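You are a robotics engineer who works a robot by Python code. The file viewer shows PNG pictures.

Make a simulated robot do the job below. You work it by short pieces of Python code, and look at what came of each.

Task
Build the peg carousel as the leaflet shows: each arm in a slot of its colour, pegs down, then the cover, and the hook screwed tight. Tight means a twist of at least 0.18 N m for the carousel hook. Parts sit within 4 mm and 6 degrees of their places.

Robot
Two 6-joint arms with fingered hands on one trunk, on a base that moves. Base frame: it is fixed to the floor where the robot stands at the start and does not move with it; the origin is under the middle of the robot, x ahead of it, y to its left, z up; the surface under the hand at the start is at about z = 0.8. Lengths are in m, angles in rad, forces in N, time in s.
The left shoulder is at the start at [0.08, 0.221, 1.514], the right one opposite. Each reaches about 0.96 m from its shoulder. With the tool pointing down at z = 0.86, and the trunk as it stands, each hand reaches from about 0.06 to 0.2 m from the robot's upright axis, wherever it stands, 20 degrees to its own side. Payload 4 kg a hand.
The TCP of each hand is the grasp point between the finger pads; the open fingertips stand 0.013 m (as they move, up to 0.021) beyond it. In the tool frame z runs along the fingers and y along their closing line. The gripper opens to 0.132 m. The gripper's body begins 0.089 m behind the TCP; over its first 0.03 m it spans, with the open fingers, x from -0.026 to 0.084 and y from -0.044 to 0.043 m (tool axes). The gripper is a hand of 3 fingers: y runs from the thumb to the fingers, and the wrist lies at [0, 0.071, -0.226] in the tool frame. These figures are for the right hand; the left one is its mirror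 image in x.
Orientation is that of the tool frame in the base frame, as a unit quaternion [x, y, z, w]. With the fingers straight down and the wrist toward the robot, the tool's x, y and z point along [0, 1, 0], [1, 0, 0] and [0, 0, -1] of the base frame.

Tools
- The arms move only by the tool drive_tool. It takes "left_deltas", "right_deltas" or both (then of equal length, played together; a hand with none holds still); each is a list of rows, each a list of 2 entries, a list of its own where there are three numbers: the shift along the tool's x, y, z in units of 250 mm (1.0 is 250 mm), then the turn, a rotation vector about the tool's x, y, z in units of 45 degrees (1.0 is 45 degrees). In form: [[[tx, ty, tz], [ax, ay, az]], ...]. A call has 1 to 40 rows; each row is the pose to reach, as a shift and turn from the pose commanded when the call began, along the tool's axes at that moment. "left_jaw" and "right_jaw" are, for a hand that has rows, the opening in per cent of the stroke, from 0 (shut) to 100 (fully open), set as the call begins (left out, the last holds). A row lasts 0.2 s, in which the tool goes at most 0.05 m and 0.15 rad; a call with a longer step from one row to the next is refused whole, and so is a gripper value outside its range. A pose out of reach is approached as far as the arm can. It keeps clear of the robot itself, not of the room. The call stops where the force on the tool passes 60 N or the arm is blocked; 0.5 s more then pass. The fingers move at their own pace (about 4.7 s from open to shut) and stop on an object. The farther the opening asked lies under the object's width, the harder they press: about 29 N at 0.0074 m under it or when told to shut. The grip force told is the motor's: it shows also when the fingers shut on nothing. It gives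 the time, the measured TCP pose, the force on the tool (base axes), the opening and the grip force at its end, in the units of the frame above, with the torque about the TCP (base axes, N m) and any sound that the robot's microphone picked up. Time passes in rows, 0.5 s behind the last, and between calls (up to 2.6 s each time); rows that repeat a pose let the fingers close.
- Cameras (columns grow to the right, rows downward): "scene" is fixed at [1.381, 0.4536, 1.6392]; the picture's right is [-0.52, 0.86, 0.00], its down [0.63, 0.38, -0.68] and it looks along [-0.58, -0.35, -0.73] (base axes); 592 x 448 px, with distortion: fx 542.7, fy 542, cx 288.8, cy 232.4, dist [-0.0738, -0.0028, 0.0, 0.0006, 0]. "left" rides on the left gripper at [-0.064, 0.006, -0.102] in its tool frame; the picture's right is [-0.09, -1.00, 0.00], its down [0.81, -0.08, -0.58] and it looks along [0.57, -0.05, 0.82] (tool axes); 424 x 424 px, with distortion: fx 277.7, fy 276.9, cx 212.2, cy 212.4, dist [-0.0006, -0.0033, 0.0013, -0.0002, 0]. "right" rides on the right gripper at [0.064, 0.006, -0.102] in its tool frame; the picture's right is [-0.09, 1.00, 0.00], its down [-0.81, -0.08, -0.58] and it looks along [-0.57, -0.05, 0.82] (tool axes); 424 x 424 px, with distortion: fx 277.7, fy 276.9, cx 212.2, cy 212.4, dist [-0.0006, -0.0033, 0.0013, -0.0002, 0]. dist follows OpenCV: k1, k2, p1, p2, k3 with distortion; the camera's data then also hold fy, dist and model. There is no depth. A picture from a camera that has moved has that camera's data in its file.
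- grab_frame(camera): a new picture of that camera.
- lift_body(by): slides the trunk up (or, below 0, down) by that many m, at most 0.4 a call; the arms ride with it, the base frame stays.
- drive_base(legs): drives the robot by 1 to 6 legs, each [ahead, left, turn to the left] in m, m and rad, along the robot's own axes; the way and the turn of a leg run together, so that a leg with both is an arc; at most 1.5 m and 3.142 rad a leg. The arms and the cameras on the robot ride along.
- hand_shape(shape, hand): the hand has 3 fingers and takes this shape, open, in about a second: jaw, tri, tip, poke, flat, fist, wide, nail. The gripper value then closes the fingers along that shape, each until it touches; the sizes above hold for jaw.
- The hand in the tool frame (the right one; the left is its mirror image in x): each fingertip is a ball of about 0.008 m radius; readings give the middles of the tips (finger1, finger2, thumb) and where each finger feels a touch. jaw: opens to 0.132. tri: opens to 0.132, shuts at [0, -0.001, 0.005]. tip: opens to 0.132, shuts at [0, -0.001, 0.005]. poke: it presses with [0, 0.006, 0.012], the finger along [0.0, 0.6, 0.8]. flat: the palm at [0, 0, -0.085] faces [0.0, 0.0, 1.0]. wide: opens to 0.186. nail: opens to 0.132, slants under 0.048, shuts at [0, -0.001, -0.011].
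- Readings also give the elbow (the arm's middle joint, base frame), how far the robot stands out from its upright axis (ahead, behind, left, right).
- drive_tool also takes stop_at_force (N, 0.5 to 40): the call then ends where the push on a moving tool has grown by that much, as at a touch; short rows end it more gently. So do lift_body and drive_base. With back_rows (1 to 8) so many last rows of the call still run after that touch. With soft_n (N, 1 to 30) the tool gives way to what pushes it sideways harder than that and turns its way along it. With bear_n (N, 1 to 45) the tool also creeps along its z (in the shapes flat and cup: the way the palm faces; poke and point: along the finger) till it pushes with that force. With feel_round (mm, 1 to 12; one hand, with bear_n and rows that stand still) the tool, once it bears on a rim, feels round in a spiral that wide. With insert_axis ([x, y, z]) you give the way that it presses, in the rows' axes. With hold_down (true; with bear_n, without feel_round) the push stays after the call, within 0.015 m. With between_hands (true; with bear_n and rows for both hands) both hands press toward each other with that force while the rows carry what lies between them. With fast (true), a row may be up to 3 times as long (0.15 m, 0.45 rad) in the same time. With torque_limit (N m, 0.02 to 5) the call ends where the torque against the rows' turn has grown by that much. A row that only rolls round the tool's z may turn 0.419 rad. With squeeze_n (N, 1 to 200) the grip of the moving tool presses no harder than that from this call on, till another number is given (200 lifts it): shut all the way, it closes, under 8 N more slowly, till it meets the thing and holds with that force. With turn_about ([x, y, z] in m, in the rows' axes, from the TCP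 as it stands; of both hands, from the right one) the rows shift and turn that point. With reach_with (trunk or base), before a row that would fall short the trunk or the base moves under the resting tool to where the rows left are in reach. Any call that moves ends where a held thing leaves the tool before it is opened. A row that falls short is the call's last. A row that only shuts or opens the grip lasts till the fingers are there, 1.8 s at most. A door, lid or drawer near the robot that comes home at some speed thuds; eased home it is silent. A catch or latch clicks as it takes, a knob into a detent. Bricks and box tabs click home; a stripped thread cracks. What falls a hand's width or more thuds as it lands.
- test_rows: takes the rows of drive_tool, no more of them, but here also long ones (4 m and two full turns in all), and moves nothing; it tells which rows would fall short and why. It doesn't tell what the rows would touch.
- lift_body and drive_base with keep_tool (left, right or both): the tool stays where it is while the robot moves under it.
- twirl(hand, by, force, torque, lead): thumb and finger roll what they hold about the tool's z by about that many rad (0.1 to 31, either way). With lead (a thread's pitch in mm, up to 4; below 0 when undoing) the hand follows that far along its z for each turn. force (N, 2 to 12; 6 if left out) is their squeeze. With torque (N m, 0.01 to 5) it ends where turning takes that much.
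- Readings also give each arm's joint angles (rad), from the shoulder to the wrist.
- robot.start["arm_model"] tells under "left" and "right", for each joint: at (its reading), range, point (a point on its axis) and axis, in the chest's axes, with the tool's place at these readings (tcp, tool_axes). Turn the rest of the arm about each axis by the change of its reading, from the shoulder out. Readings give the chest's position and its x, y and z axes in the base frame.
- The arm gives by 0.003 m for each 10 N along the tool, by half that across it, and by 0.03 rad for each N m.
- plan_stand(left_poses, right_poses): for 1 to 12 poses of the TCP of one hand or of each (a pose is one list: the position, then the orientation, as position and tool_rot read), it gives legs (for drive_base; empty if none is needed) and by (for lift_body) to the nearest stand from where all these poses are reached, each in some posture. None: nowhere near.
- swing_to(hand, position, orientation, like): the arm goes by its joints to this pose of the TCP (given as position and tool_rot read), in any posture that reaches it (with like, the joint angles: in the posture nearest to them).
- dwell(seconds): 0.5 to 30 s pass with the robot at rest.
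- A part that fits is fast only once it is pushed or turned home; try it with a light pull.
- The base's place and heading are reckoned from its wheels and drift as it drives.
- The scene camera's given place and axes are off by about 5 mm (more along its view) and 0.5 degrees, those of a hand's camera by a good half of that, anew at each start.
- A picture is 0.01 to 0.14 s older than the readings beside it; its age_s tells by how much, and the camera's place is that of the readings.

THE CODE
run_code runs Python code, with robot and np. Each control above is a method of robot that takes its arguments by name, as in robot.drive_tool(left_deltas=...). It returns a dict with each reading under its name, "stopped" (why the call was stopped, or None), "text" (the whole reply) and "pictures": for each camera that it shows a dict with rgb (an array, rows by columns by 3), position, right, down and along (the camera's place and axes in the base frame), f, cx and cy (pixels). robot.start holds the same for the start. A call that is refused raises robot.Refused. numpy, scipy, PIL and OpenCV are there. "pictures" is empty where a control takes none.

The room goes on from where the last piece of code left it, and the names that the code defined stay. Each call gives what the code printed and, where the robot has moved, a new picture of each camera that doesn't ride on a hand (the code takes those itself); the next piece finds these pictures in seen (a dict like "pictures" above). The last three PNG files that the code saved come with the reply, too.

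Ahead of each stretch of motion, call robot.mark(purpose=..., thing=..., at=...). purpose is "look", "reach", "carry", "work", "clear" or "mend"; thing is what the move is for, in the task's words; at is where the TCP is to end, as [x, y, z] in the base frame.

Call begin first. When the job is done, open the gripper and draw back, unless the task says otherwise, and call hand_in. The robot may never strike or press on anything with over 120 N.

Request:
begin()

```text
The code runs in /workdir/runs/start0.
clock: 0.0
left_position: [0.7287, 0.2199, 0.9879]
left_tool_rot: [0.685, 0.685, 0.174, 0.175]
left_force: [0.1, 0.5, -0.1]
left_torque: [0.0, -0.01, 0.0]
left_opening: 0.1318
left_grip_force: 0.1
left_shape: jaw
left_fingertips: [[-0.0116, 0.074, 0.0047], [0.0121, 0.073, 0.0048], [-0.0003, -0.0747, 0.0037]]
left_joint angles: [0.0, 0.639, 0.0, 1.002, 0.0, -1.836, 0.0]
left_elbow: [0.3306, 0.2241, 1.2383]
right_position: [0.6673, -0.2371, 0.9861]
right_tool_rot: [0.707, 0.707, 0.0, -0.001]
right_force: [-0.8, -0.4, 0.0]
right_torque: [-0.02, 0.01, 0.01]
right_opening: 0.1318
right_grip_force: 0.1
right_shape: jaw
right_fingertips: [[0.0117, 0.0739, 0.0049], [-0.0126, 0.074, 0.0054], [0.0001, -0.0751, 0.0045]]
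right_joint angles: [0.024, 0.972, 0.0, 0.353, -0.017, -2.019, -0.026]
right_elbow: [0.413, -0.2291, 1.3329]
trunk travel left (down, up): [-0.767, 0.073]
robot x, y, heading: [0.001, -0.0001, 0.001]
stands out: [0.807, 0.29, 0.292, 0.294]
chest position: [0.0053, 0.0008, 1.5137]
chest axes: [[1.0, 0.0, -0.0039], [0.0, 1.0, 0.0], [0.0039, 0.0, 1.0]]
at 0 s; pictures: scene
```

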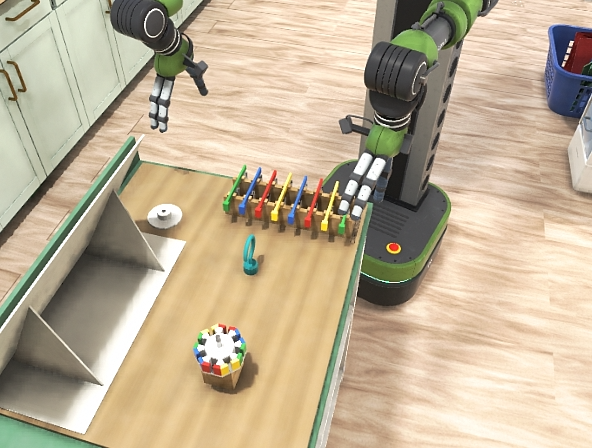

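```python
from PIL import Image
import cv2
print(robot.start.keys())
print(robot.start['arm_model'])
pics={}
for c in ['scene','left','right']:
    r=robot.grab_frame(camera=c)
    p=r['pictures'][c]
    pics[c]=p
    print(c,{k:v for k,v in p.items() if k!='rgb'})
    Image.fromarray(p['rgb']).resize((p['rgb'].shape[1]*2,p['rgb'].shape[0]*2),Image.LANCZOS).save(f'{c}0.png')
print(r['text'])
```

```text
dict_keys(['stopped', 'text', 'clock', 'left_position', 'left_tool_rot', 'left_force', 'left_torque', 'left_opening', 'left_grip_force', 'left_shape', 'left_fingertips', 'left_joint angles', 'left_elbow', 'right_position', 'right_tool_rot', 'right_force', 'right_torque', 'right_opening', 'right_grip_force', 'right_shape', 'right_fingertips', 'right_joint angles', 'right_elbow', 'trunk travel left (down, up)', 'robot x, y, heading', 'stands out', 'chest position', 'chest axes', 'pictures', 'arm_model'])
{'left': {'at': [0.0, 0.63862, 0.0, 1.00164, 0.00017, -1.83539, 0.0], 'range': [[-1.8675, 1.8675], [-1.15192, 2.16421], [0.0, 0.0], [0.03491, 2.56563], [-2.86234, 2.86234], [-2.00713, 2.00713], [-3.00197, 3.00197]], 'point': [[0.0737, 0.2209, 0.104], [0.0741, 0.2209, 0.0004], [0.1415, 0.2209, -0.0896], [0.3291, 0.2209, -0.2771], [0.4411, 0.2209, -0.3069], [0.673, 0.2209, -0.2899], [0.6597, 0.2209, -0.3586]], 'axis': [[-0.0039, 0.0, 1.0], [0.0, -1.0, 0.0], [0.0, 0.0, 0.0], [0.0, -1.0, 0.0], [-0.9973, -0.0001, -0.0732], [0.0, -1.0, 0.0002], [0.1902, 0.0002, 0.9818]], 'slides': [False, False, False, False, False, False, False], 'tcp': [0.7207, 0.2209, -0.5214], 'tool_axes': [[-0.0001, 1.0, -0.0002], [0.8743, 0.0002, 0.4854], [0.4854, -0.0001, -0.8743]]}, 'right': {'at': [0.02513, 0.97162, 0.0, 0.35221, -0.0178, -2.01952, -0.02705], 'range': [[-1.8675, 1.8675], [-1.15192, 2.16421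], [0.0, 0.0], [0.03491, 2.56563], [-2.86234, 2.86234], [-2.00713, 2.00713], [-3.00197, 3.00197]], 'point': [[0.0737, -0.2208, 0.1041], [0.0741, -0.2208, 0.0004], [0.1672, -0.2231, -0.0626], [0.4057, -0.2291, -0.1784], [0.5028, -0.2315, -0.2416], [0.7285, -0.2372, -0.2976], [0.6838, -0.2372, -0.3515]], 'axis': [[0.0039, 0.0, -1.0], [-0.0251, -0.9997, -0.0001], [0.0, 0.0, 0.0], [-0.0251, -0.9997, -0.0001], [0.9703, -0.0244, -0.2407], [-0.0209, -0.9996, 0.0172], [-0.6382, 0.0001, -0.7699]], 'slides': [False, False, False, False, False, False, False], 'tcp': [0.6591, -0.2372, -0.5236], 'tool_axes': [[0.0001, 1.0, 0.0], [1.0, -0.0001, 0.006], [0.006, 0.0, -1.0]]}}
scene {'position': array([1.381 , 0.4536, 1.6392]), 'right': array([-0.5183,  0.8552,  0.    ]), 'down': array([ 0.6258,  0.3792, -0.6816]), 'along': array([-0.5829, -0.3532, -0.7317]), 'f': 542.7, 'cx': 288.8, 'cy': 232.4, 'fy': 542.0, 'dist': array([-0.0738, -0.0028,  0.    ,  0.0006,  0.    ]), 'model': 'radial', 'age_s': 0.111}
left {'position': array([0.6849, 0.1566, 1.0785]), 'right': array([-0.8747, -0.0914, -0.476 ]), 'down': array([-0.3407,  0.8145,  0.4696]), 'along': array([ 0.3447,  0.5729, -0.7436]), 'f': 277.7, 'cx': 212.2, 'cy': 212.4, 'fy': 276.9, 'dist': array([-0.0006, -0.0033,  0.0013, -0.0002,  0.    ]), 'model': 'radial', 'age_s': 0.112}
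right {'position': array([ 0.6731, -0.1743,  1.0859]), 'right': array([ 0.9955, -0.0948, -0.0027]), 'down': array([-0.076 , -0.8137,  0.5764]), 'along': array([-0.0568, -0.5736, -0.8172]), 'f': 277.7, 'cx': 212.2, 'cy': 212.4, 'fy': 276.9, 'dist': array([-0.0006, -0.0033,  0.0013, -0.0002,  0.    ]), 'model': 'radial', 'age_s': 0.115}
taken
at 0 s; pictures: scene0.png, left0.png, right0.png
```

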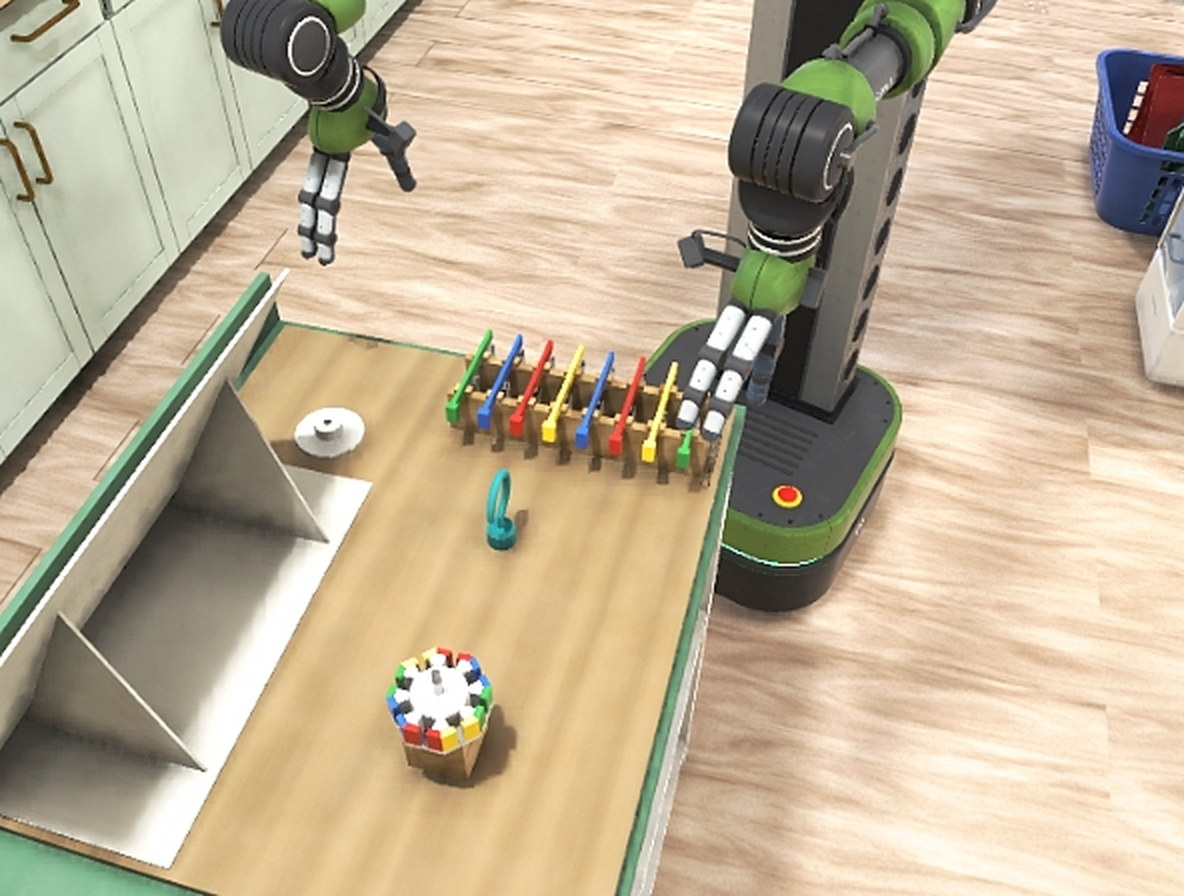

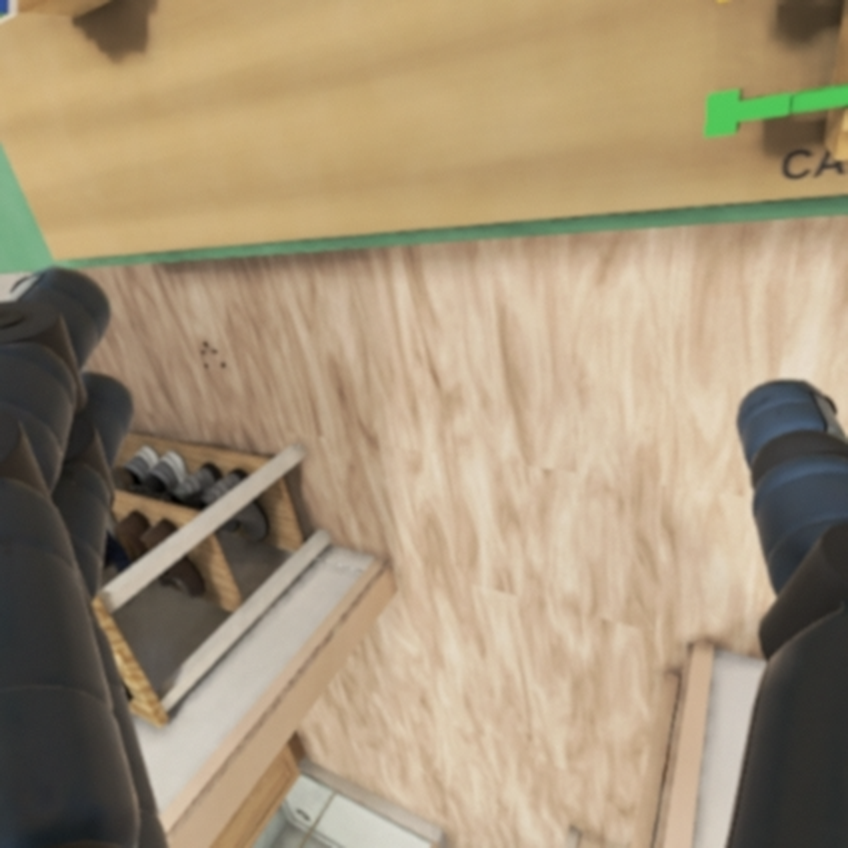

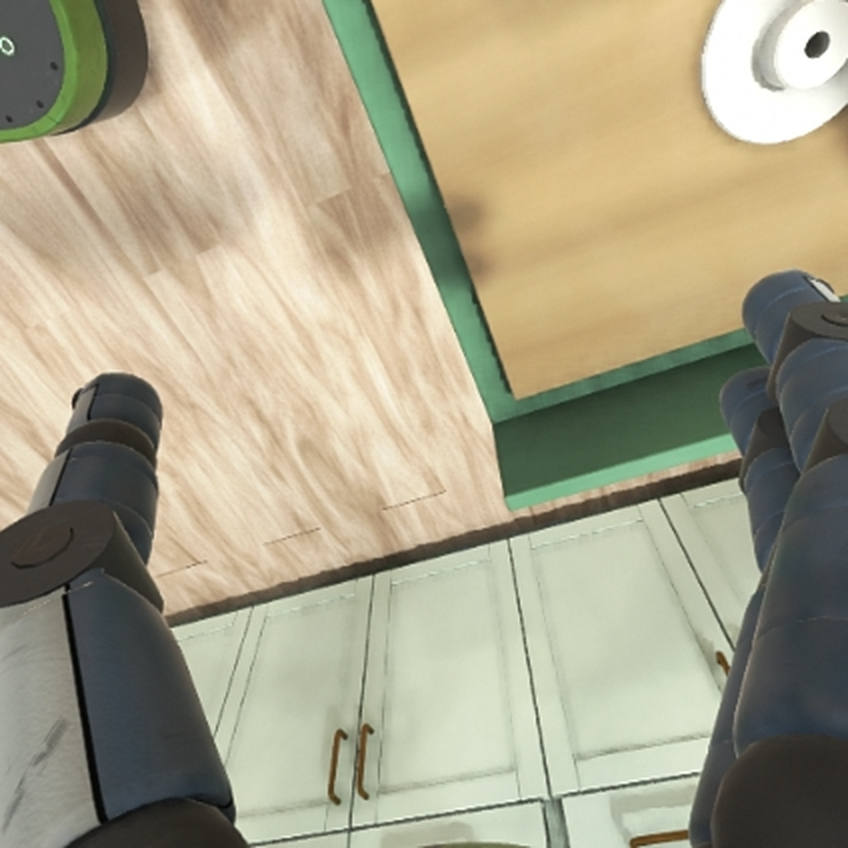

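```python
def ray(p,u,v):
    K=np.array([[p['f'],0,p['cx']],[0,p['fy'],p['cy']],[0,0,1]])
    xy=cv2.undistortPoints(np.array([[[u,v]]],float),K,np.array(p['dist'],float))[0,0]
    d=xy[0]*np.array(p['right'])+xy[1]*np.array(p['down'])+np.array(p['along'])
    return np.array(p['position']),d/np.linalg.norm(d)
def onz(p,u,v,z):
    o,d=ray(p,u,v); return o+d*(z-o[2])/d[2]
def proj(p,X):
    X=np.atleast_2d(np.array(X,float))
    Rm=np.array([p['right'],p['down'],p['along']])
    Xc=(X-p['position'])@Rm.T
    K=np.array([[p['f'],0,p['cx']],[0,p['fy'],p['cy']],[0,0,1]])
    uv,_=cv2.projectPoints(Xc,np.zeros(3),np.zeros(3),K,np.array(p['dist'],float))
    return uv[:,0,:]
def tri(obs):
    A=np.zeros((3,3));b=np.zeros(3)
    for p,u,v in obs:
        o,d=ray(p,u,v);M=np.eye(3)-np.outer(d,d);A+=M;b+=M@o
    X=np.linalg.solve(A,b)
    return X,[np.round(proj(p,X)[0]-[u,v],1) for p,u,v in obs]
def crop(p,u0,v0,u1,v1,s,name,grid=10):
    from PIL import ImageDraw
    im=Image.fromarray(p['rgb'] if isinstance(p,dict) else p).crop((u0,v0,u1,v1)).resize(((u1-u0)*s,(v1-v0)*s),Image.BICUBIC)
    d=ImageDraw.Draw(im)
    if grid:
        for u in range((u0//grid+1)*grid,u1,grid):
            x=(u-u0+.5)*s; d.line([x,0,x,8],fill=(255,0,255)); d.text((x-8,9),str(u),fill=(255,0,255))
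        for v in range((v0//grid+1)*grid,v1,grid):
            y=(v-v0+.5)*s; d.line([0,y,8,y],fill=(255,0,255)); d.text((10,y-5),str(v),fill=(255,0,255))
    im.save(name); return im
S=pics['scene']
acc=[robot.grab_frame(camera='scene')['pictures']['scene']['rgb'].astype(float) for i in range(6)]
print(np.abs(acc[0]-acc[1]).mean())
S=dict(S); S['rgb']=np.mean(acc,0).round().astype(np.uint8)
crop(S,210,150,380,285,7,'a.png')
crop(S,180,310,260,400,12,'b.png')
crop(S,0,120,210,448,4,'c.png',20)
for n,uv in dict(cornerNR=(141,161),cornerNL=(368,205),edgeL=(309,447),stand1=(185,242),stand2=(85,433),hook=(250,270),cover=(165,217),hub=(222,380)).items():
    print(n,onz(S,*uv,0.8).round(3))
```

```text
0.8487610098938224
cornerNR [ 0.696 -0.382  0.8  ]
cornerNL [0.55  0.156 0.8  ]
edgeL [1.087 0.312 0.8  ]
stand1 [ 0.848 -0.122  0.8  ]
stand2 [ 1.256 -0.003  0.8  ]
hook [0.84  0.036 0.8  ]
cover [ 0.813 -0.206  0.8  ]
hub [1.064 0.129 0.8  ]
at 0 s; pictures: a.png, b.png, c.png
```

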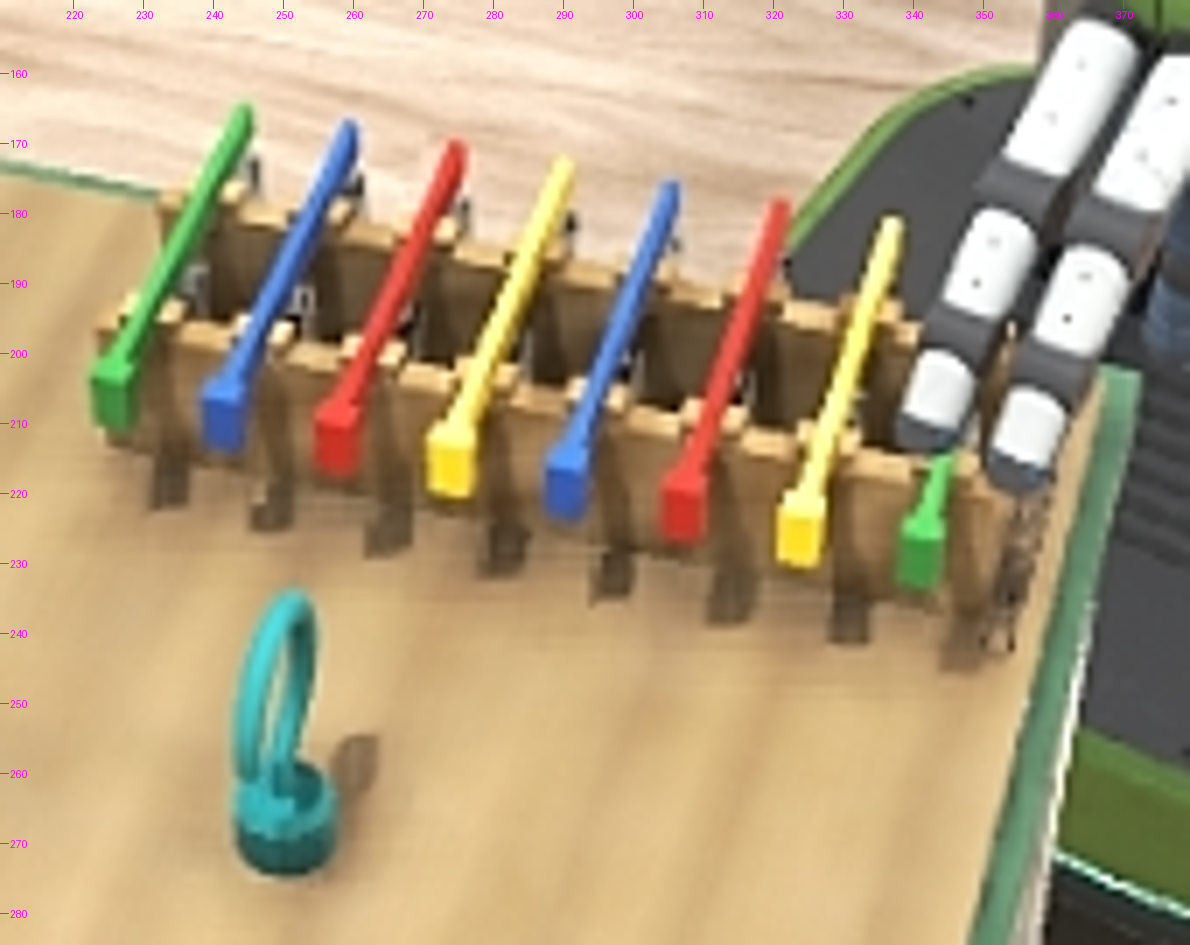

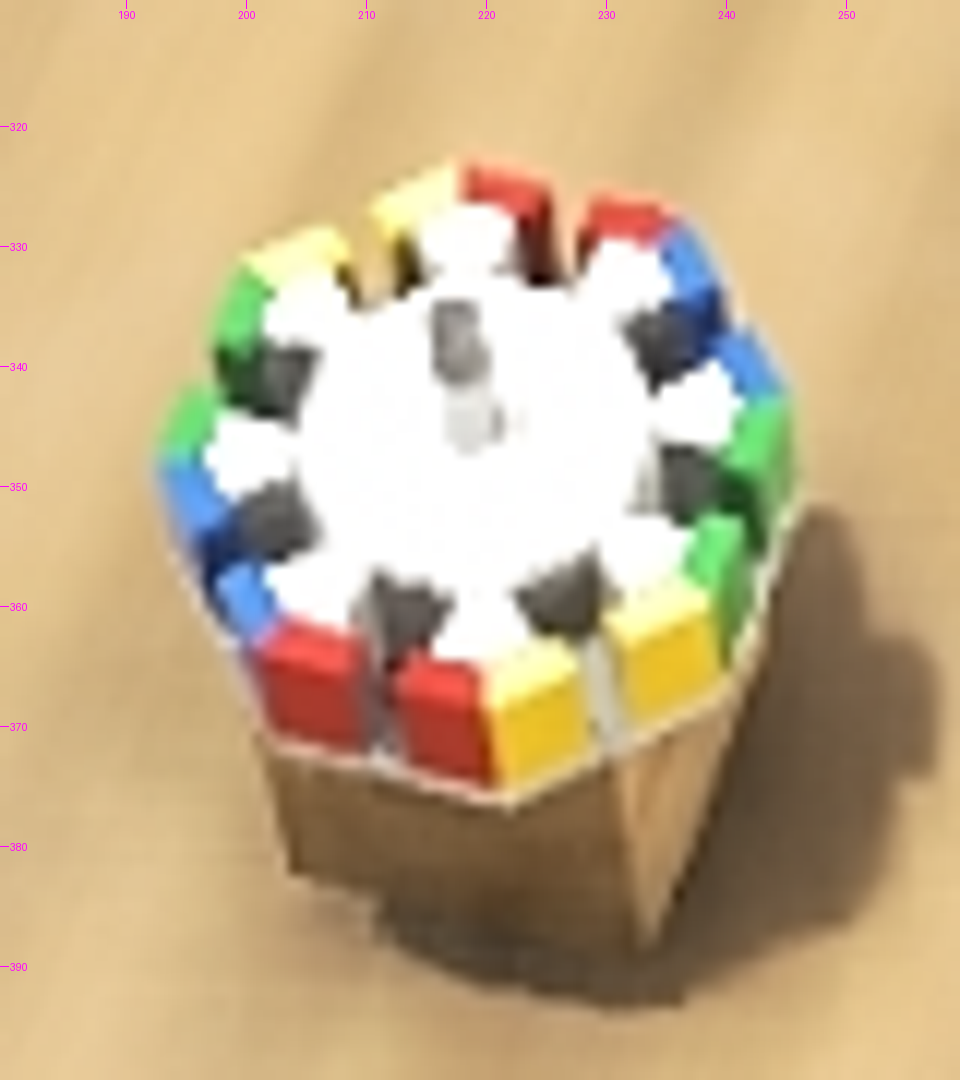

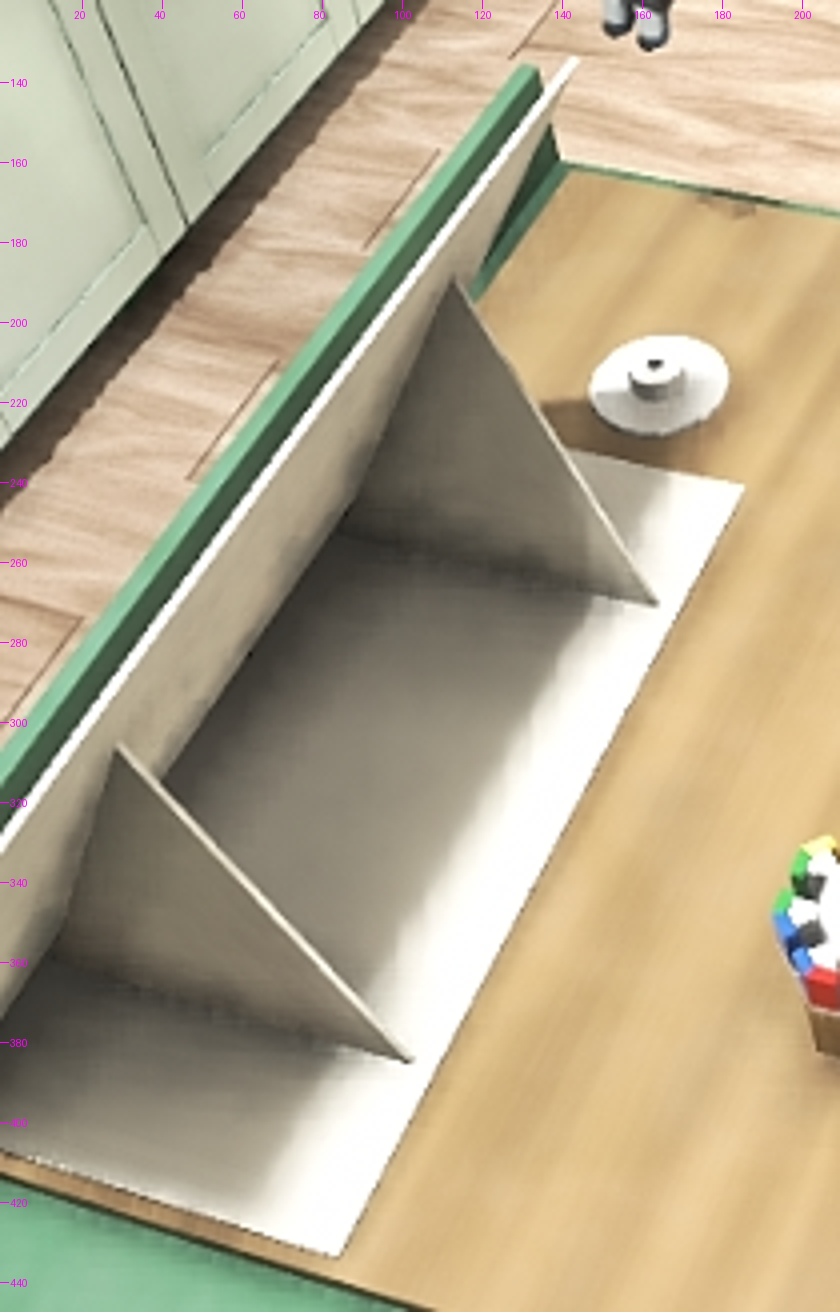

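```python
def snap(c,n=4):
    ps=[robot.grab_frame(camera=c)['pictures'][c] for i in range(n)]
    p=dict(ps[-1]); p['rgb']=np.mean([q['rgb'].astype(float) for q in ps],0).round().astype(np.uint8)
    return p
L0=snap('left');R0=snap('right');S0=S
crop(L0,330,0,424,120,9,'a.png')
crop(R0,330,0,424,90,10,'b.png')
crop(S0,125,145,195,240,11,'c.png')
```

```text
at 0 s; pictures: a.png, b.png, c.png
```

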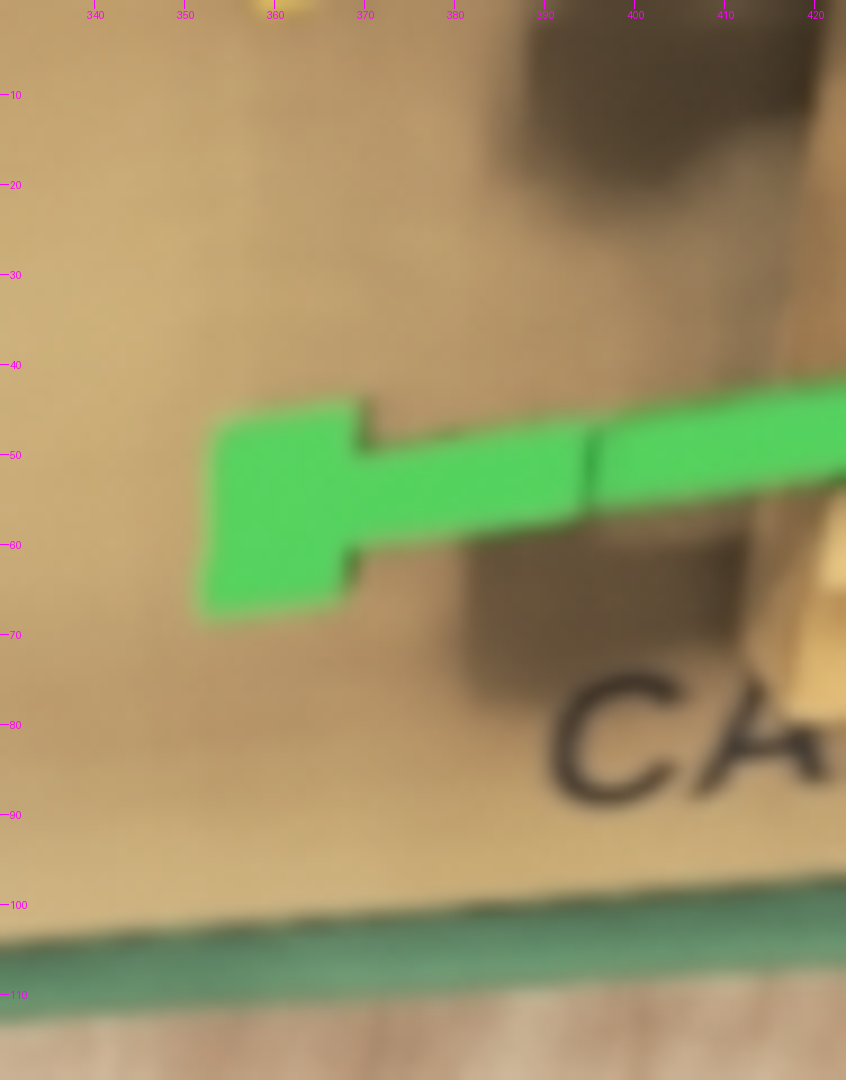

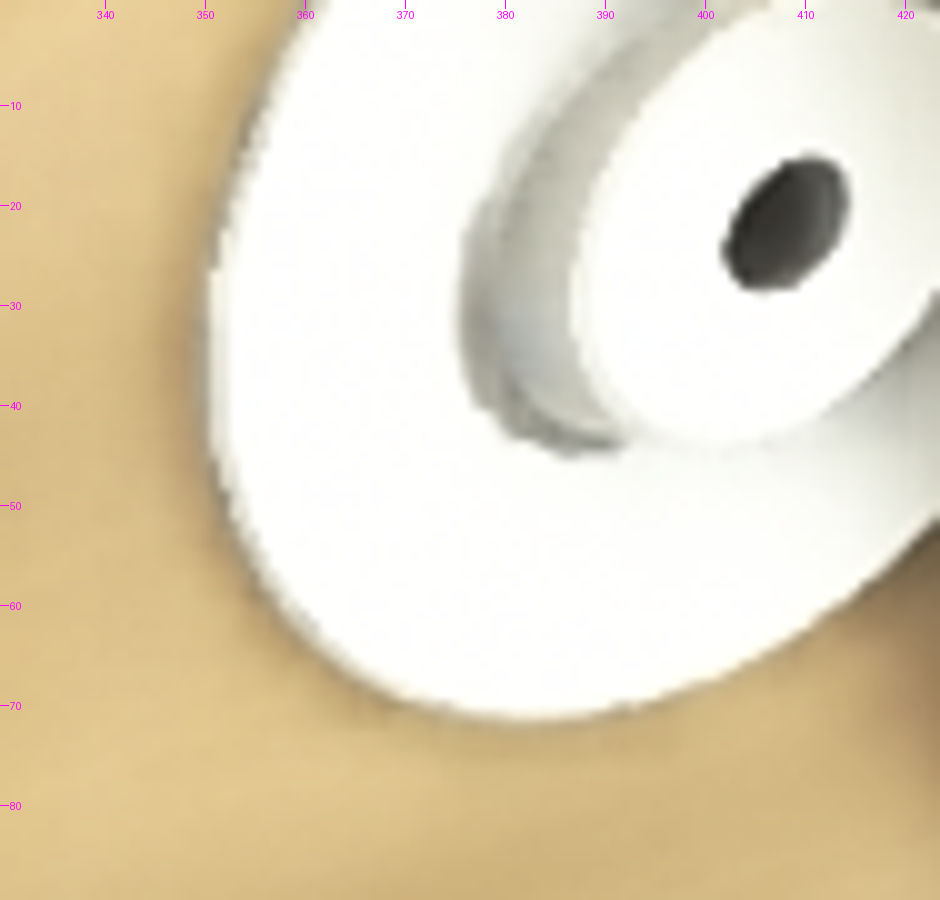

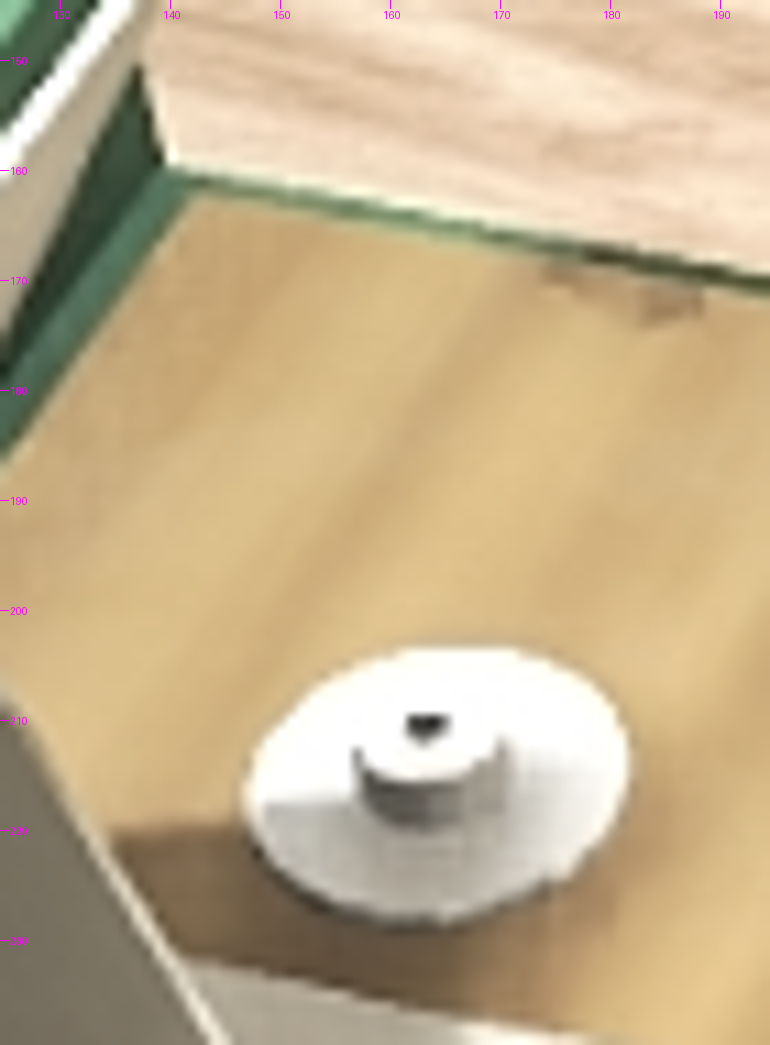

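```python
np.set_printoptions(precision=4,suppress=True,linewidth=160)
print('cover hole',tri([(S0,163.2,210.5),(R0,408.1,21.8)]))
print('mat corner',tri([(S0,142.3,162.3),(R0,257.3,199.5)]))
print('green head',tri([(S0,341.3,225.0),(L0,360.2,56)]))
print('backsplash',tri([(S0,134.5,137),(R0,253,248)]))
from scipy.spatial.transform import Rotation as Rot
from scipy.optimize import least_squares
AM=robot.start['arm_model']
def fk(h,q,links=False):
    m=AM[h];R=np.eye(3);t=np.zeros(3);P=[]
    for i in range(7):
        a=np.array(m['axis'][i]);p=np.array(m['point'][i])
        P.append(R@p+t)
        if np.linalg.norm(a)<.5: continue
        a=a/np.linalg.norm(a);th=q[i]-m['at'][i]
        K=np.array([[0,-a[2],a[1]],[a[2],0,-a[0]],[-a[1],a[0],0]])
        Ri=np.eye(3)+np.sin(th)*K+(1-np.cos(th))*K@K
        t=R@(p-Ri@p)+t;R=R@Ri
    out=(R@np.array(m['tcp'])+t,R@np.array(m['tool_axes']).T)
    return out+(np.array(P),) if links else out
for h in ['left','right']:
    p,R,P=fk(h,robot.start[h+'_joint angles'],True)
    print(p,R.T@(P[5]-p),R.T@(P[6]-p),R.T@np.array(AM[h]['axis'][6]))
```

```text
cover hole (array([ 0.8213, -0.1929,  0.8326]), [array([1.6, 0.4]), array([1.9, 4. ])])
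mat corner (array([ 0.7095, -0.3566,  0.8136]), [array([1.5, 0.9]), array([1.2, 3.2])])
green head (array([0.6978, 0.1637, 0.8716]), [array([1.7, 0.1]), array([-0.4, -6.1])])
backsplash (array([ 0.6968, -0.3789,  0.8711]), [array([1.1, 1.1]), array([0.7, 3.3])])
[ 0.7208  0.2209 -0.521 ] [-0.      0.0707 -0.2256] [-0.      0.0257 -0.1719] [ 0.0001  0.643  -0.766 ]
[ 0.6597 -0.2365 -0.5232] [ 0.      0.0708 -0.2256] [ 0.      0.0257 -0.172 ] [ 0.0001 -0.6441  0.765 ]
at 0 s; pictures: none, as the robot has not moved
```

```python
ZT=0.812
heads=[(225.6,202.5),(241.3,205.3),(257.6,208.3),(274,211.5),(290.4,215),(307.1,218.5),(324,221.8),(341.3,225)]
tips=[(244.2,165),(259.2,167.3),(274.5,170.3),(290,172.7),(305.3,175.8),(320.9,178.5),(336.8,181)]
for i,h in enumerate(heads):
    H=onz(S0,*h,.8716)
    if i<7:
        T=onz(S0,*tips[i],.8716);d=T-H
        print(i,H,T,np.linalg.norm(d),np.degrees(np.arctan2(d[1],d[0])))
    else: print(i,H)
for n,uv in dict(cornerNR=(139.5,159.5),cornerNL=(372.5,202.5),edgeL=(316,447),stand1=(185.4,241),stand2=(84.5,433.6),gus1a=(83,252),gus1b=(163.5,270.5),gus2a=(12,360),gus2b=(102.5,385),hook=(250.2,269),pedA=(203.6,382),pedB=(233.5,389.5)).items():
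    print(n,onz(S0,*uv,ZT))
for z in [.87,.88,.89,.9,.91]:
    print(z,'pedtop',onz(S0,230.5,372.5,z),'hubc',onz(S0,219,345,z),np.linalg.norm(onz(S0,192.7,348,z)-onz(S0,245.3,342.5,z)))
for z in [1.0,1.02,1.04,1.06,1.08]:
    print(z,onz(S0,143,134.5,z),onz(S0,113,189,z),onz(S0,29.5,305.5,z))
```

```text
0 [ 0.7649 -0.0705  0.8716] [ 0.6474 -0.1052  0.8716] 0.12260102888819292 -163.56149633472103
1 [ 0.7551 -0.0384  0.8716] [ 0.6369 -0.0728  0.8716] 0.12313223983115039 -163.78288338593447
2 [ 0.7452 -0.0052  0.8716] [ 0.6281 -0.0388  0.8716] 0.1218417464216058 -163.9931824508486
3 [0.7358 0.028  0.8716] [ 0.6175 -0.006   0.8716] 0.12309673470642425 -163.980303685018
4 [0.7273 0.0612 0.8716] [0.6092 0.0273 0.8716] 0.1228442287817851 -163.96763710919228
5 [0.7185 0.0945 0.8716] [0.5995 0.0601 0.8716] 0.12387924829490705 -163.85408081786508
6 [0.7091 0.1276 0.8716] [0.589  0.0928 0.8716] 0.12507334259916011 -163.88159768033796
7 [0.6992 0.1607 0.8716]
cornerNR [ 0.703  -0.3766  0.812 ]
cornerNL [0.5496 0.1651 0.812 ]
edgeL [1.086  0.3236 0.812 ]
stand1 [ 0.8531 -0.1152  0.812 ]
stand2 [1.2594 0.0037 0.812 ]
gus1a [ 0.9862 -0.2761  0.812 ]
gus1b [ 0.9371 -0.1031  0.812 ]
gus2a [ 1.233 -0.201  0.812]
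gus2b [ 1.1818 -0.0312  0.812 ]
hook [0.8453 0.0405 0.812 ]
pedA [1.0876 0.1096 0.812 ]
pedB [1.0726 0.16   0.812 ]
0.87 pedtop [1.0729 0.1599 0.87  ] hubc [1.0419 0.1151 0.87  ] 0.08569635194091055
0.88 pedtop [1.0769 0.1637 0.88  ] hubc [1.0463 0.1195 0.88  ] 0.08458225480179331
0.89 pedtop [1.0809 0.1675 0.89  ] hubc [1.0507 0.1239 0.89  ] 0.08346815766267573
0.9 pedtop [1.0849 0.1714 0.9   ] hubc [1.0551 0.1283 0.9   ] 0.08235406052355841
0.91 pedtop [1.0889 0.1752 0.91  ] hubc [1.0595 0.1327 0.91  ] 0.08123996338444103
1.0 [ 0.7956 -0.2344  1.    ] [ 0.9426 -0.1731  1.    ] [ 1.192  -0.1024  1.    ]
1.02 [ 0.8139 -0.2129  1.02  ] [ 0.9564 -0.1535  1.02  ] [ 1.1979 -0.085   1.02  ]
1.04 [ 0.8322 -0.1914  1.04  ] [ 0.9701 -0.1339  1.04  ] [ 1.2038 -0.0676  1.04  ]
1.06 [ 0.8505 -0.1698  1.06  ] [ 0.9838 -0.1143  1.06  ] [ 1.2097 -0.0502  1.06  ]
1.08 [ 0.8689 -0.1483  1.08  ] [ 0.9975 -0.0946  1.08  ] [ 1.2156 -0.0328  1.08  ]
at 0 s; pictures: none, as the robot has not moved
```

```python
def ortho(p,O,U,V,nu,nv,res):
    uu,vv=np.meshgrid(np.arange(nu),np.arange(nv))
    X=np.array(O)+uu.reshape(-1,1)*res*np.array(U)+vv.reshape(-1,1)*res*np.array(V)
    Rm=np.array([p['right'],p['down'],p['along']]);Xc=(X-p['position'])@Rm.T
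    x=Xc[:,0]/Xc[:,2];y=Xc[:,1]/Xc[:,2];r2=x*x+y*y;k1,k2,p1,p2,k3=p['dist']
    g=1+k1*r2+k2*r2*r2
    u=(x*g+2*p1*x*y+p2*(r2+2*x*x))*p['f']+p['cx'];v=(y*g+p1*(r2+2*y*y)+2*p2*x*y)*p['fy']+p['cy']
    bad=(Xc[:,2]<0.01)|(r2>2);u[bad]=-10
    return cv2.remap(p['rgb'],u.reshape(nv,nu).astype(np.float32),v.reshape(nv,nu).astype(np.float32),cv2.INTER_CUBIC)
from PIL import ImageDraw
def topview(p,z,x0,x1,y0,y1,res,grid,name=None):
    nu=int((x1-x0)/res);nv=int((y1-y0)/res)
    im=Image.fromarray(ortho(p,[x0,y1,z],[1,0,0],[0,-1,0],nu,nv,res));d=ImageDraw.Draw(im,'RGBA')
    for x in np.arange(np.ceil(x0/grid)*grid,x1,grid):
        d.line([(x-x0)/res,0,(x-x0)/res,nv],fill=(255,0,255,70));d.text(((x-x0)/res+2,2),f'{x:.3g}' if grid>=.01 else f'{x:.3f}',fill=(255,0,255))
    for y in np.arange(np.ceil(y0/grid)*grid,y1,grid):
        d.line([0,(y1-y)/res,nu,(y1-y)/res],fill=(255,0,255,70));d.text((2,(y1-y)/res+2),f'{y:.3g}' if grid>=.01 else f'{y:.3f}',fill=(255,0,255))
    if name: im.save(name)
    return im
topview(S0,0,-1.2,1.8,-1,1.8,.003,.2,'a.png');topview(L0,0,-1.0,2.4,-.4,2.4,.003,.2,'b.png');topview(S0,0.25,-.6,.8,-.6,1.0,.002,.1,'c.png')
```

```text
at 0 s; pictures: a.png, b.png, c.png
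```

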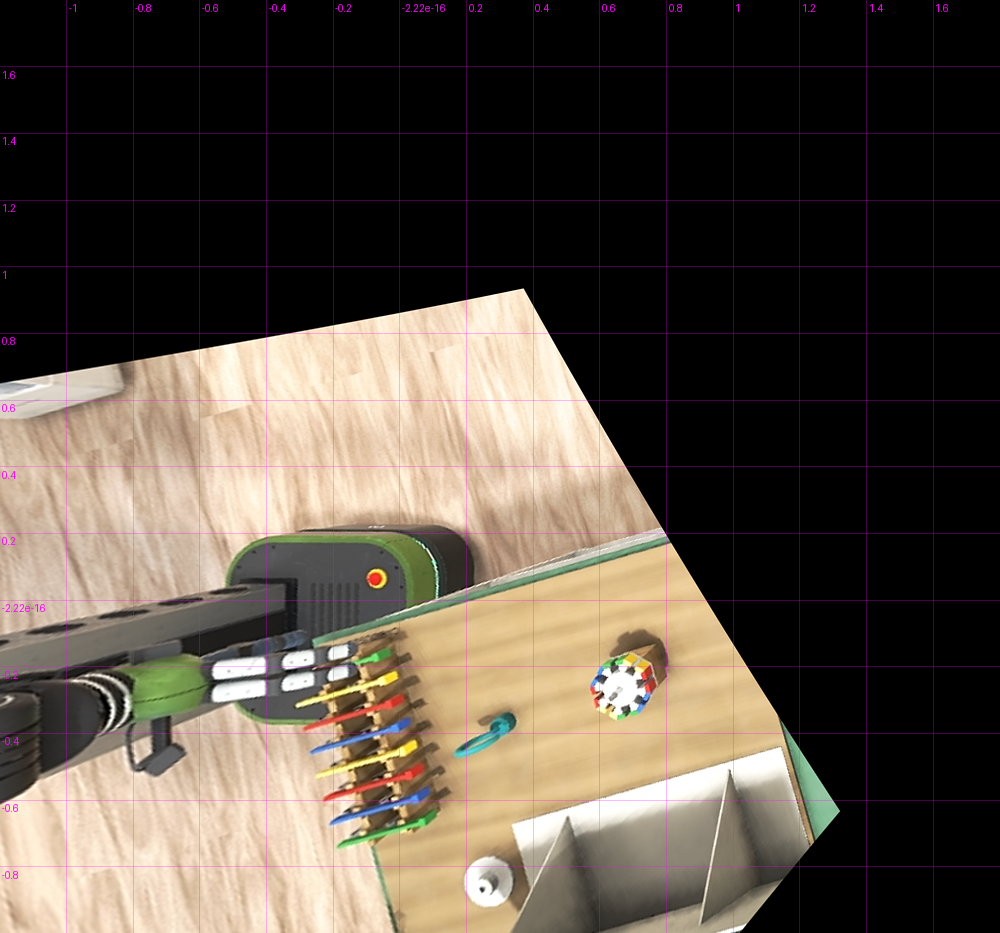

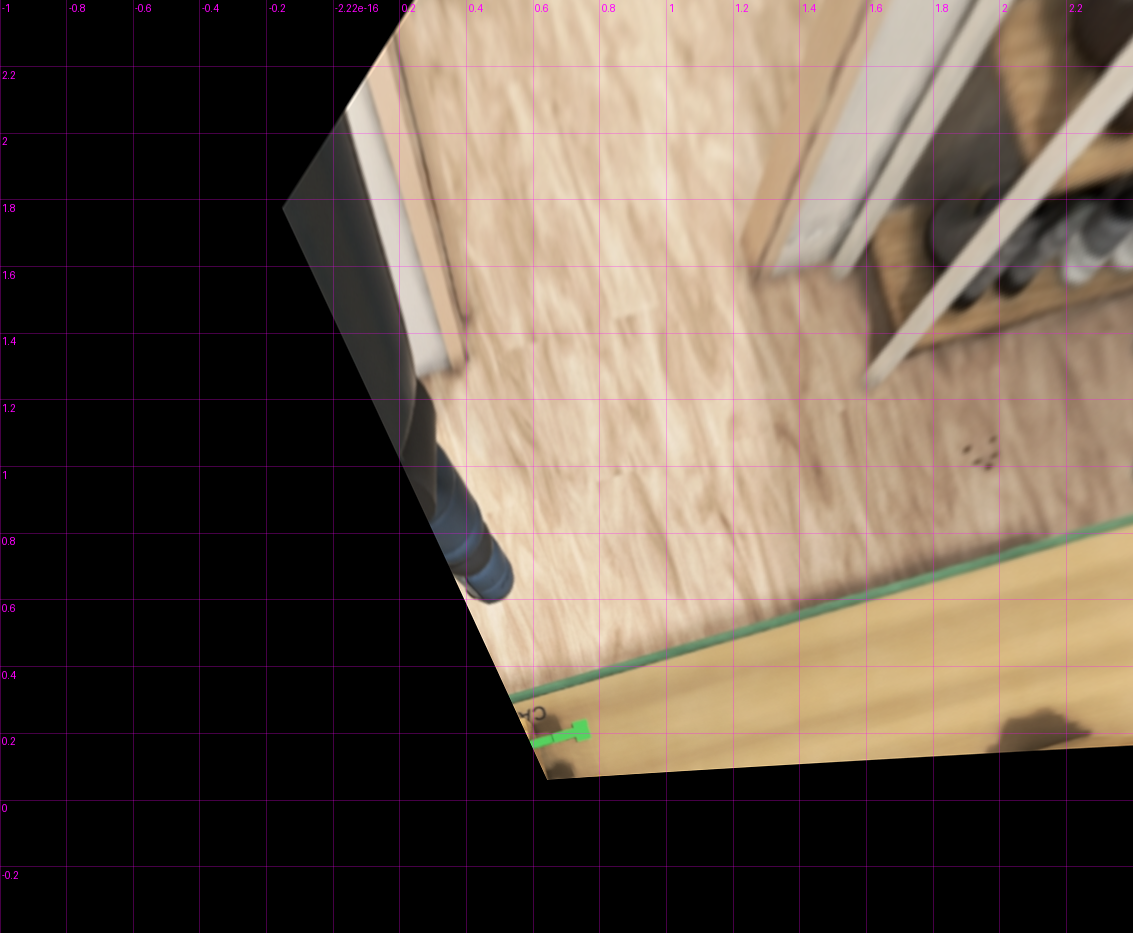

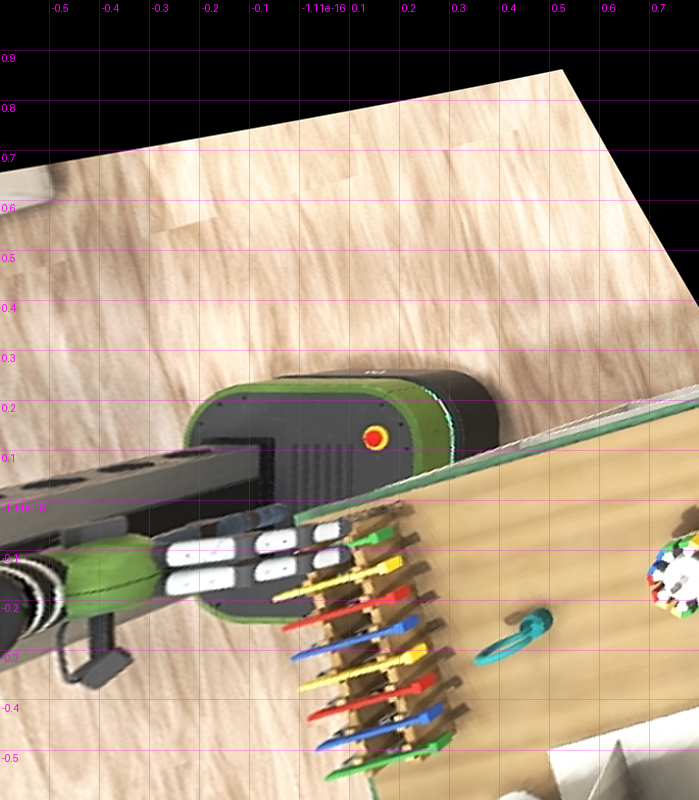

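```python
TH=np.radians(16.1)
A_=np.array([np.cos(TH),np.sin(TH),0]);B_=np.array([-np.sin(TH),np.cos(TH),0]);Z_=np.array([0,0,1.])
RT=np.array([A_,B_,Z_]).T
def W(a,b,z): return RT@np.array([a,b,z])
def Tb(p): return RT.T@np.array(p)
IDX=[0,1,3,4,5,6]
def ik(h,p,R,q0,chest):
    cp,cR=chest
    pc=cR.T@(p-cp);Rc=cR.T@R
    rg=np.array(AM[h]['range'])[IDX]
    def f(x):
        q=np.zeros(7);q[IDX]=x
        pp,RR=fk(h,q)
        return np.r_[(pp-pc)*3,Rot.from_matrix(RR.T@Rc).as_rotvec()]
    s=least_squares(f,np.clip(np.array(q0)[IDX],rg[:,0]+1e-3,rg[:,1]-1e-3),bounds=(rg[:,0],rg[:,1]),max_nfev=40)
    q=np.zeros(7);q[IDX]=s.x
    return q,np.linalg.norm(s.fun),np.min(np.minimum(s.x-rg[:,0],rg[:,1]-s.x))
def mkchest(x,y,hd,z=1.5137):
    R=Rot.from_euler('z',hd).as_matrix()
    return (np.array([x,y,z])+R@[.0043,0,0],R)
def chest_of(r): return (np.array(r['chest position']),np.array(r['chest axes']).T)
Rt0=Rot.from_quat(robot.start['right_tool_rot']).as_matrix()
CAMR=Rt0.T@np.array([R0['right'],R0['down'],R0['along']]).T
CAMP=np.array([.064,.006,-.102])
print(CAMR.T,Rt0.T@(R0['position']-robot.start['right_position']))
def camat(p,R):
    c=dict(R0);M=R@CAMR;c['position']=p+R@CAMP;c['right'],c['down'],c['along']=M.T;return c
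board=np.array([W(.787,-.539,.815),W(1.21,-.539,.815),W(1.21,-.388,1.075),W(.787,-.388,1.075)])
bc=board.mean(0)
q0=np.array(robot.start['right_joint angles'])
for bx,cams in [(0,[W(.62,-.7,1.25),W(.6,-.7,1.2)]),(.22,[W(.85,-.72,1.2),W(.82,-.75,1.2),W(.88,-.68,1.22)])]:
  for cp in cams:
    for roll in range(-180,180,45):
        al=bc-cp;al/=np.linalg.norm(al);rt=np.cross(al,Z_);rt/=np.linalg.norm(rt);dn=np.cross(al,rt)
        M=np.array([rt,dn,al]).T@Rot.from_euler('z',roll,degrees=True).as_matrix()@Rot.from_euler('x',-12,degrees=True).as_matrix()
        R=Rot.from_matrix(M@CAMR.T).as_matrix();p=cp-R@CAMP
        q,e,m=ik('right',p,R,q0,mkchest(bx,0,0))
        if e<.01: print(bx,Tb(cp),roll,q.round(2),round(m,2),proj(camat(p,R),board).round().ravel())
```

```text
[[-0.0948  0.9955  0.0012]
 [-0.8129 -0.0768 -0.5774]
 [-0.5748 -0.0556  0.8165]] [ 0.0629  0.0057 -0.0997]
0 [ 0.62 -0.7   1.25] -180 [ 0.36  1.08  0.    0.64  0.27 -0.85 -2.74] 0.26 [248. -19. 143. 142. 193. 249. 352. 177.]
0 [ 0.62 -0.7   1.25] 90 [ 0.49  0.78  0.    0.81  1.69 -1.08  1.22] 0.78 [360. 185. 224.  80. 109. 132. 191. 284.]
0 [ 0.6 -0.7  1.2] -180 [ 0.4   0.95  0.    0.74  0.38 -0.79 -2.77] 0.24 [247. -26. 143. 135. 195. 244. 352. 191.]
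0 [ 0.6 -0.7  1.2] 90 [ 0.51  0.75  0.    0.69  1.87 -1.12  1.03] 0.65 [365. 184. 231.  80. 116. 135. 178. 286.]
0 [ 0.6 -0.7  1.2] 135 [ 0.43  0.68  0.    1.04 -1.99  0.62 -0.81] 0.87 [354.  57. 175.  89. 135. 206. 281. 273.]
0.22 [ 0.88 -0.68  1.22] 90 [ 0.42  1.08  0.    0.21  1.47 -1.49  0.93] 0.18 [368. 266. 251.   9.  43.  32. 154. 370.]
at 0 s; pictures: none, as the robot has not moved
```

```python
from scipy.optimize import minimize
def fkw(h,q,chest):
    p,R,P=fk(h,q,True);return chest[0]+chest[1]@p,chest[1]@R,chest[0]+P@chest[1].T
def minres(c):
    out=[]
    for s,t in [(.1,.5),(.5,.5),(.9,.2),(.9,.8)]:
        X=board[0]+s*(board[1]-board[0])+t*(board[3]-board[0])
        e1=(board[1]-board[0])/.423*.01;e2=(board[3]-board[0])/.3*.01
        uv=proj(c,[X,X+e1,X+e2]);out.append(np.linalg.svd(uv[1:]-uv[0])[1][-1])
    return np.array(out)
best={}
for bx in [0,.2]:
  for qi in [[.49,.78,.81,1.69,-1.08,1.22]]:
    ch=mkchest(bx,0,0)
    def cost(x):
        q=np.zeros(7);q[IDX]=x;p,R,P=fkw('right',q,ch);c=camat(p,R);uv=proj(c,board)
        pen=np.sum(np.maximum(0,20-uv)**2)+np.sum(np.maximum(0,uv[:,0]-350)**2)+np.sum(np.maximum(0,95-uv[:,0])**2)+np.sum(np.maximum(0,uv[:,1]-400)**2)
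        return -np.log(minres(c)).mean()+pen*1e-3+1e3*max(0,1.12-p[2])**2
    rg=np.array(AM['right']['range'])[IDX]+[.2,-.2]
    s=minimize(cost,qi,bounds=rg);q=np.zeros(7);q[IDX]=s.x;p,R,P=fkw('right',q,ch);c=camat(p,R)
    print(bx,q,Tb(p),Tb(c['position']),minres(c),proj(c,board).round().ravel());best[bx]=(q,p,R)
im=Image.fromarray(ortho(S0,W(.98,-.10,.892),A_,-B_,700,700,.0002));im.save('a.png')
```

```text
0 [ 0.4005  1.1603  0.      0.235   1.5302 -1.3406  0.9036] [ 0.7435 -0.5716  1.2088] [ 0.7007 -0.6389  1.2992] [5.4901 4.2647 3.0141 3.6931] [351. 192. 246.  19.  94.  20. 174. 246.]
0.2 [ 0.4138  1.0111  0.      0.2507  1.5206 -1.5558  0.5938] [ 0.889  -0.5785  1.1272] [ 0.8488 -0.6458  1.2188] [8.1839 6.395  4.1701 5.4203] [351. 328. 285.  64.  95.  19.  95. 385.]
at 0 s; pictures: a.png
```

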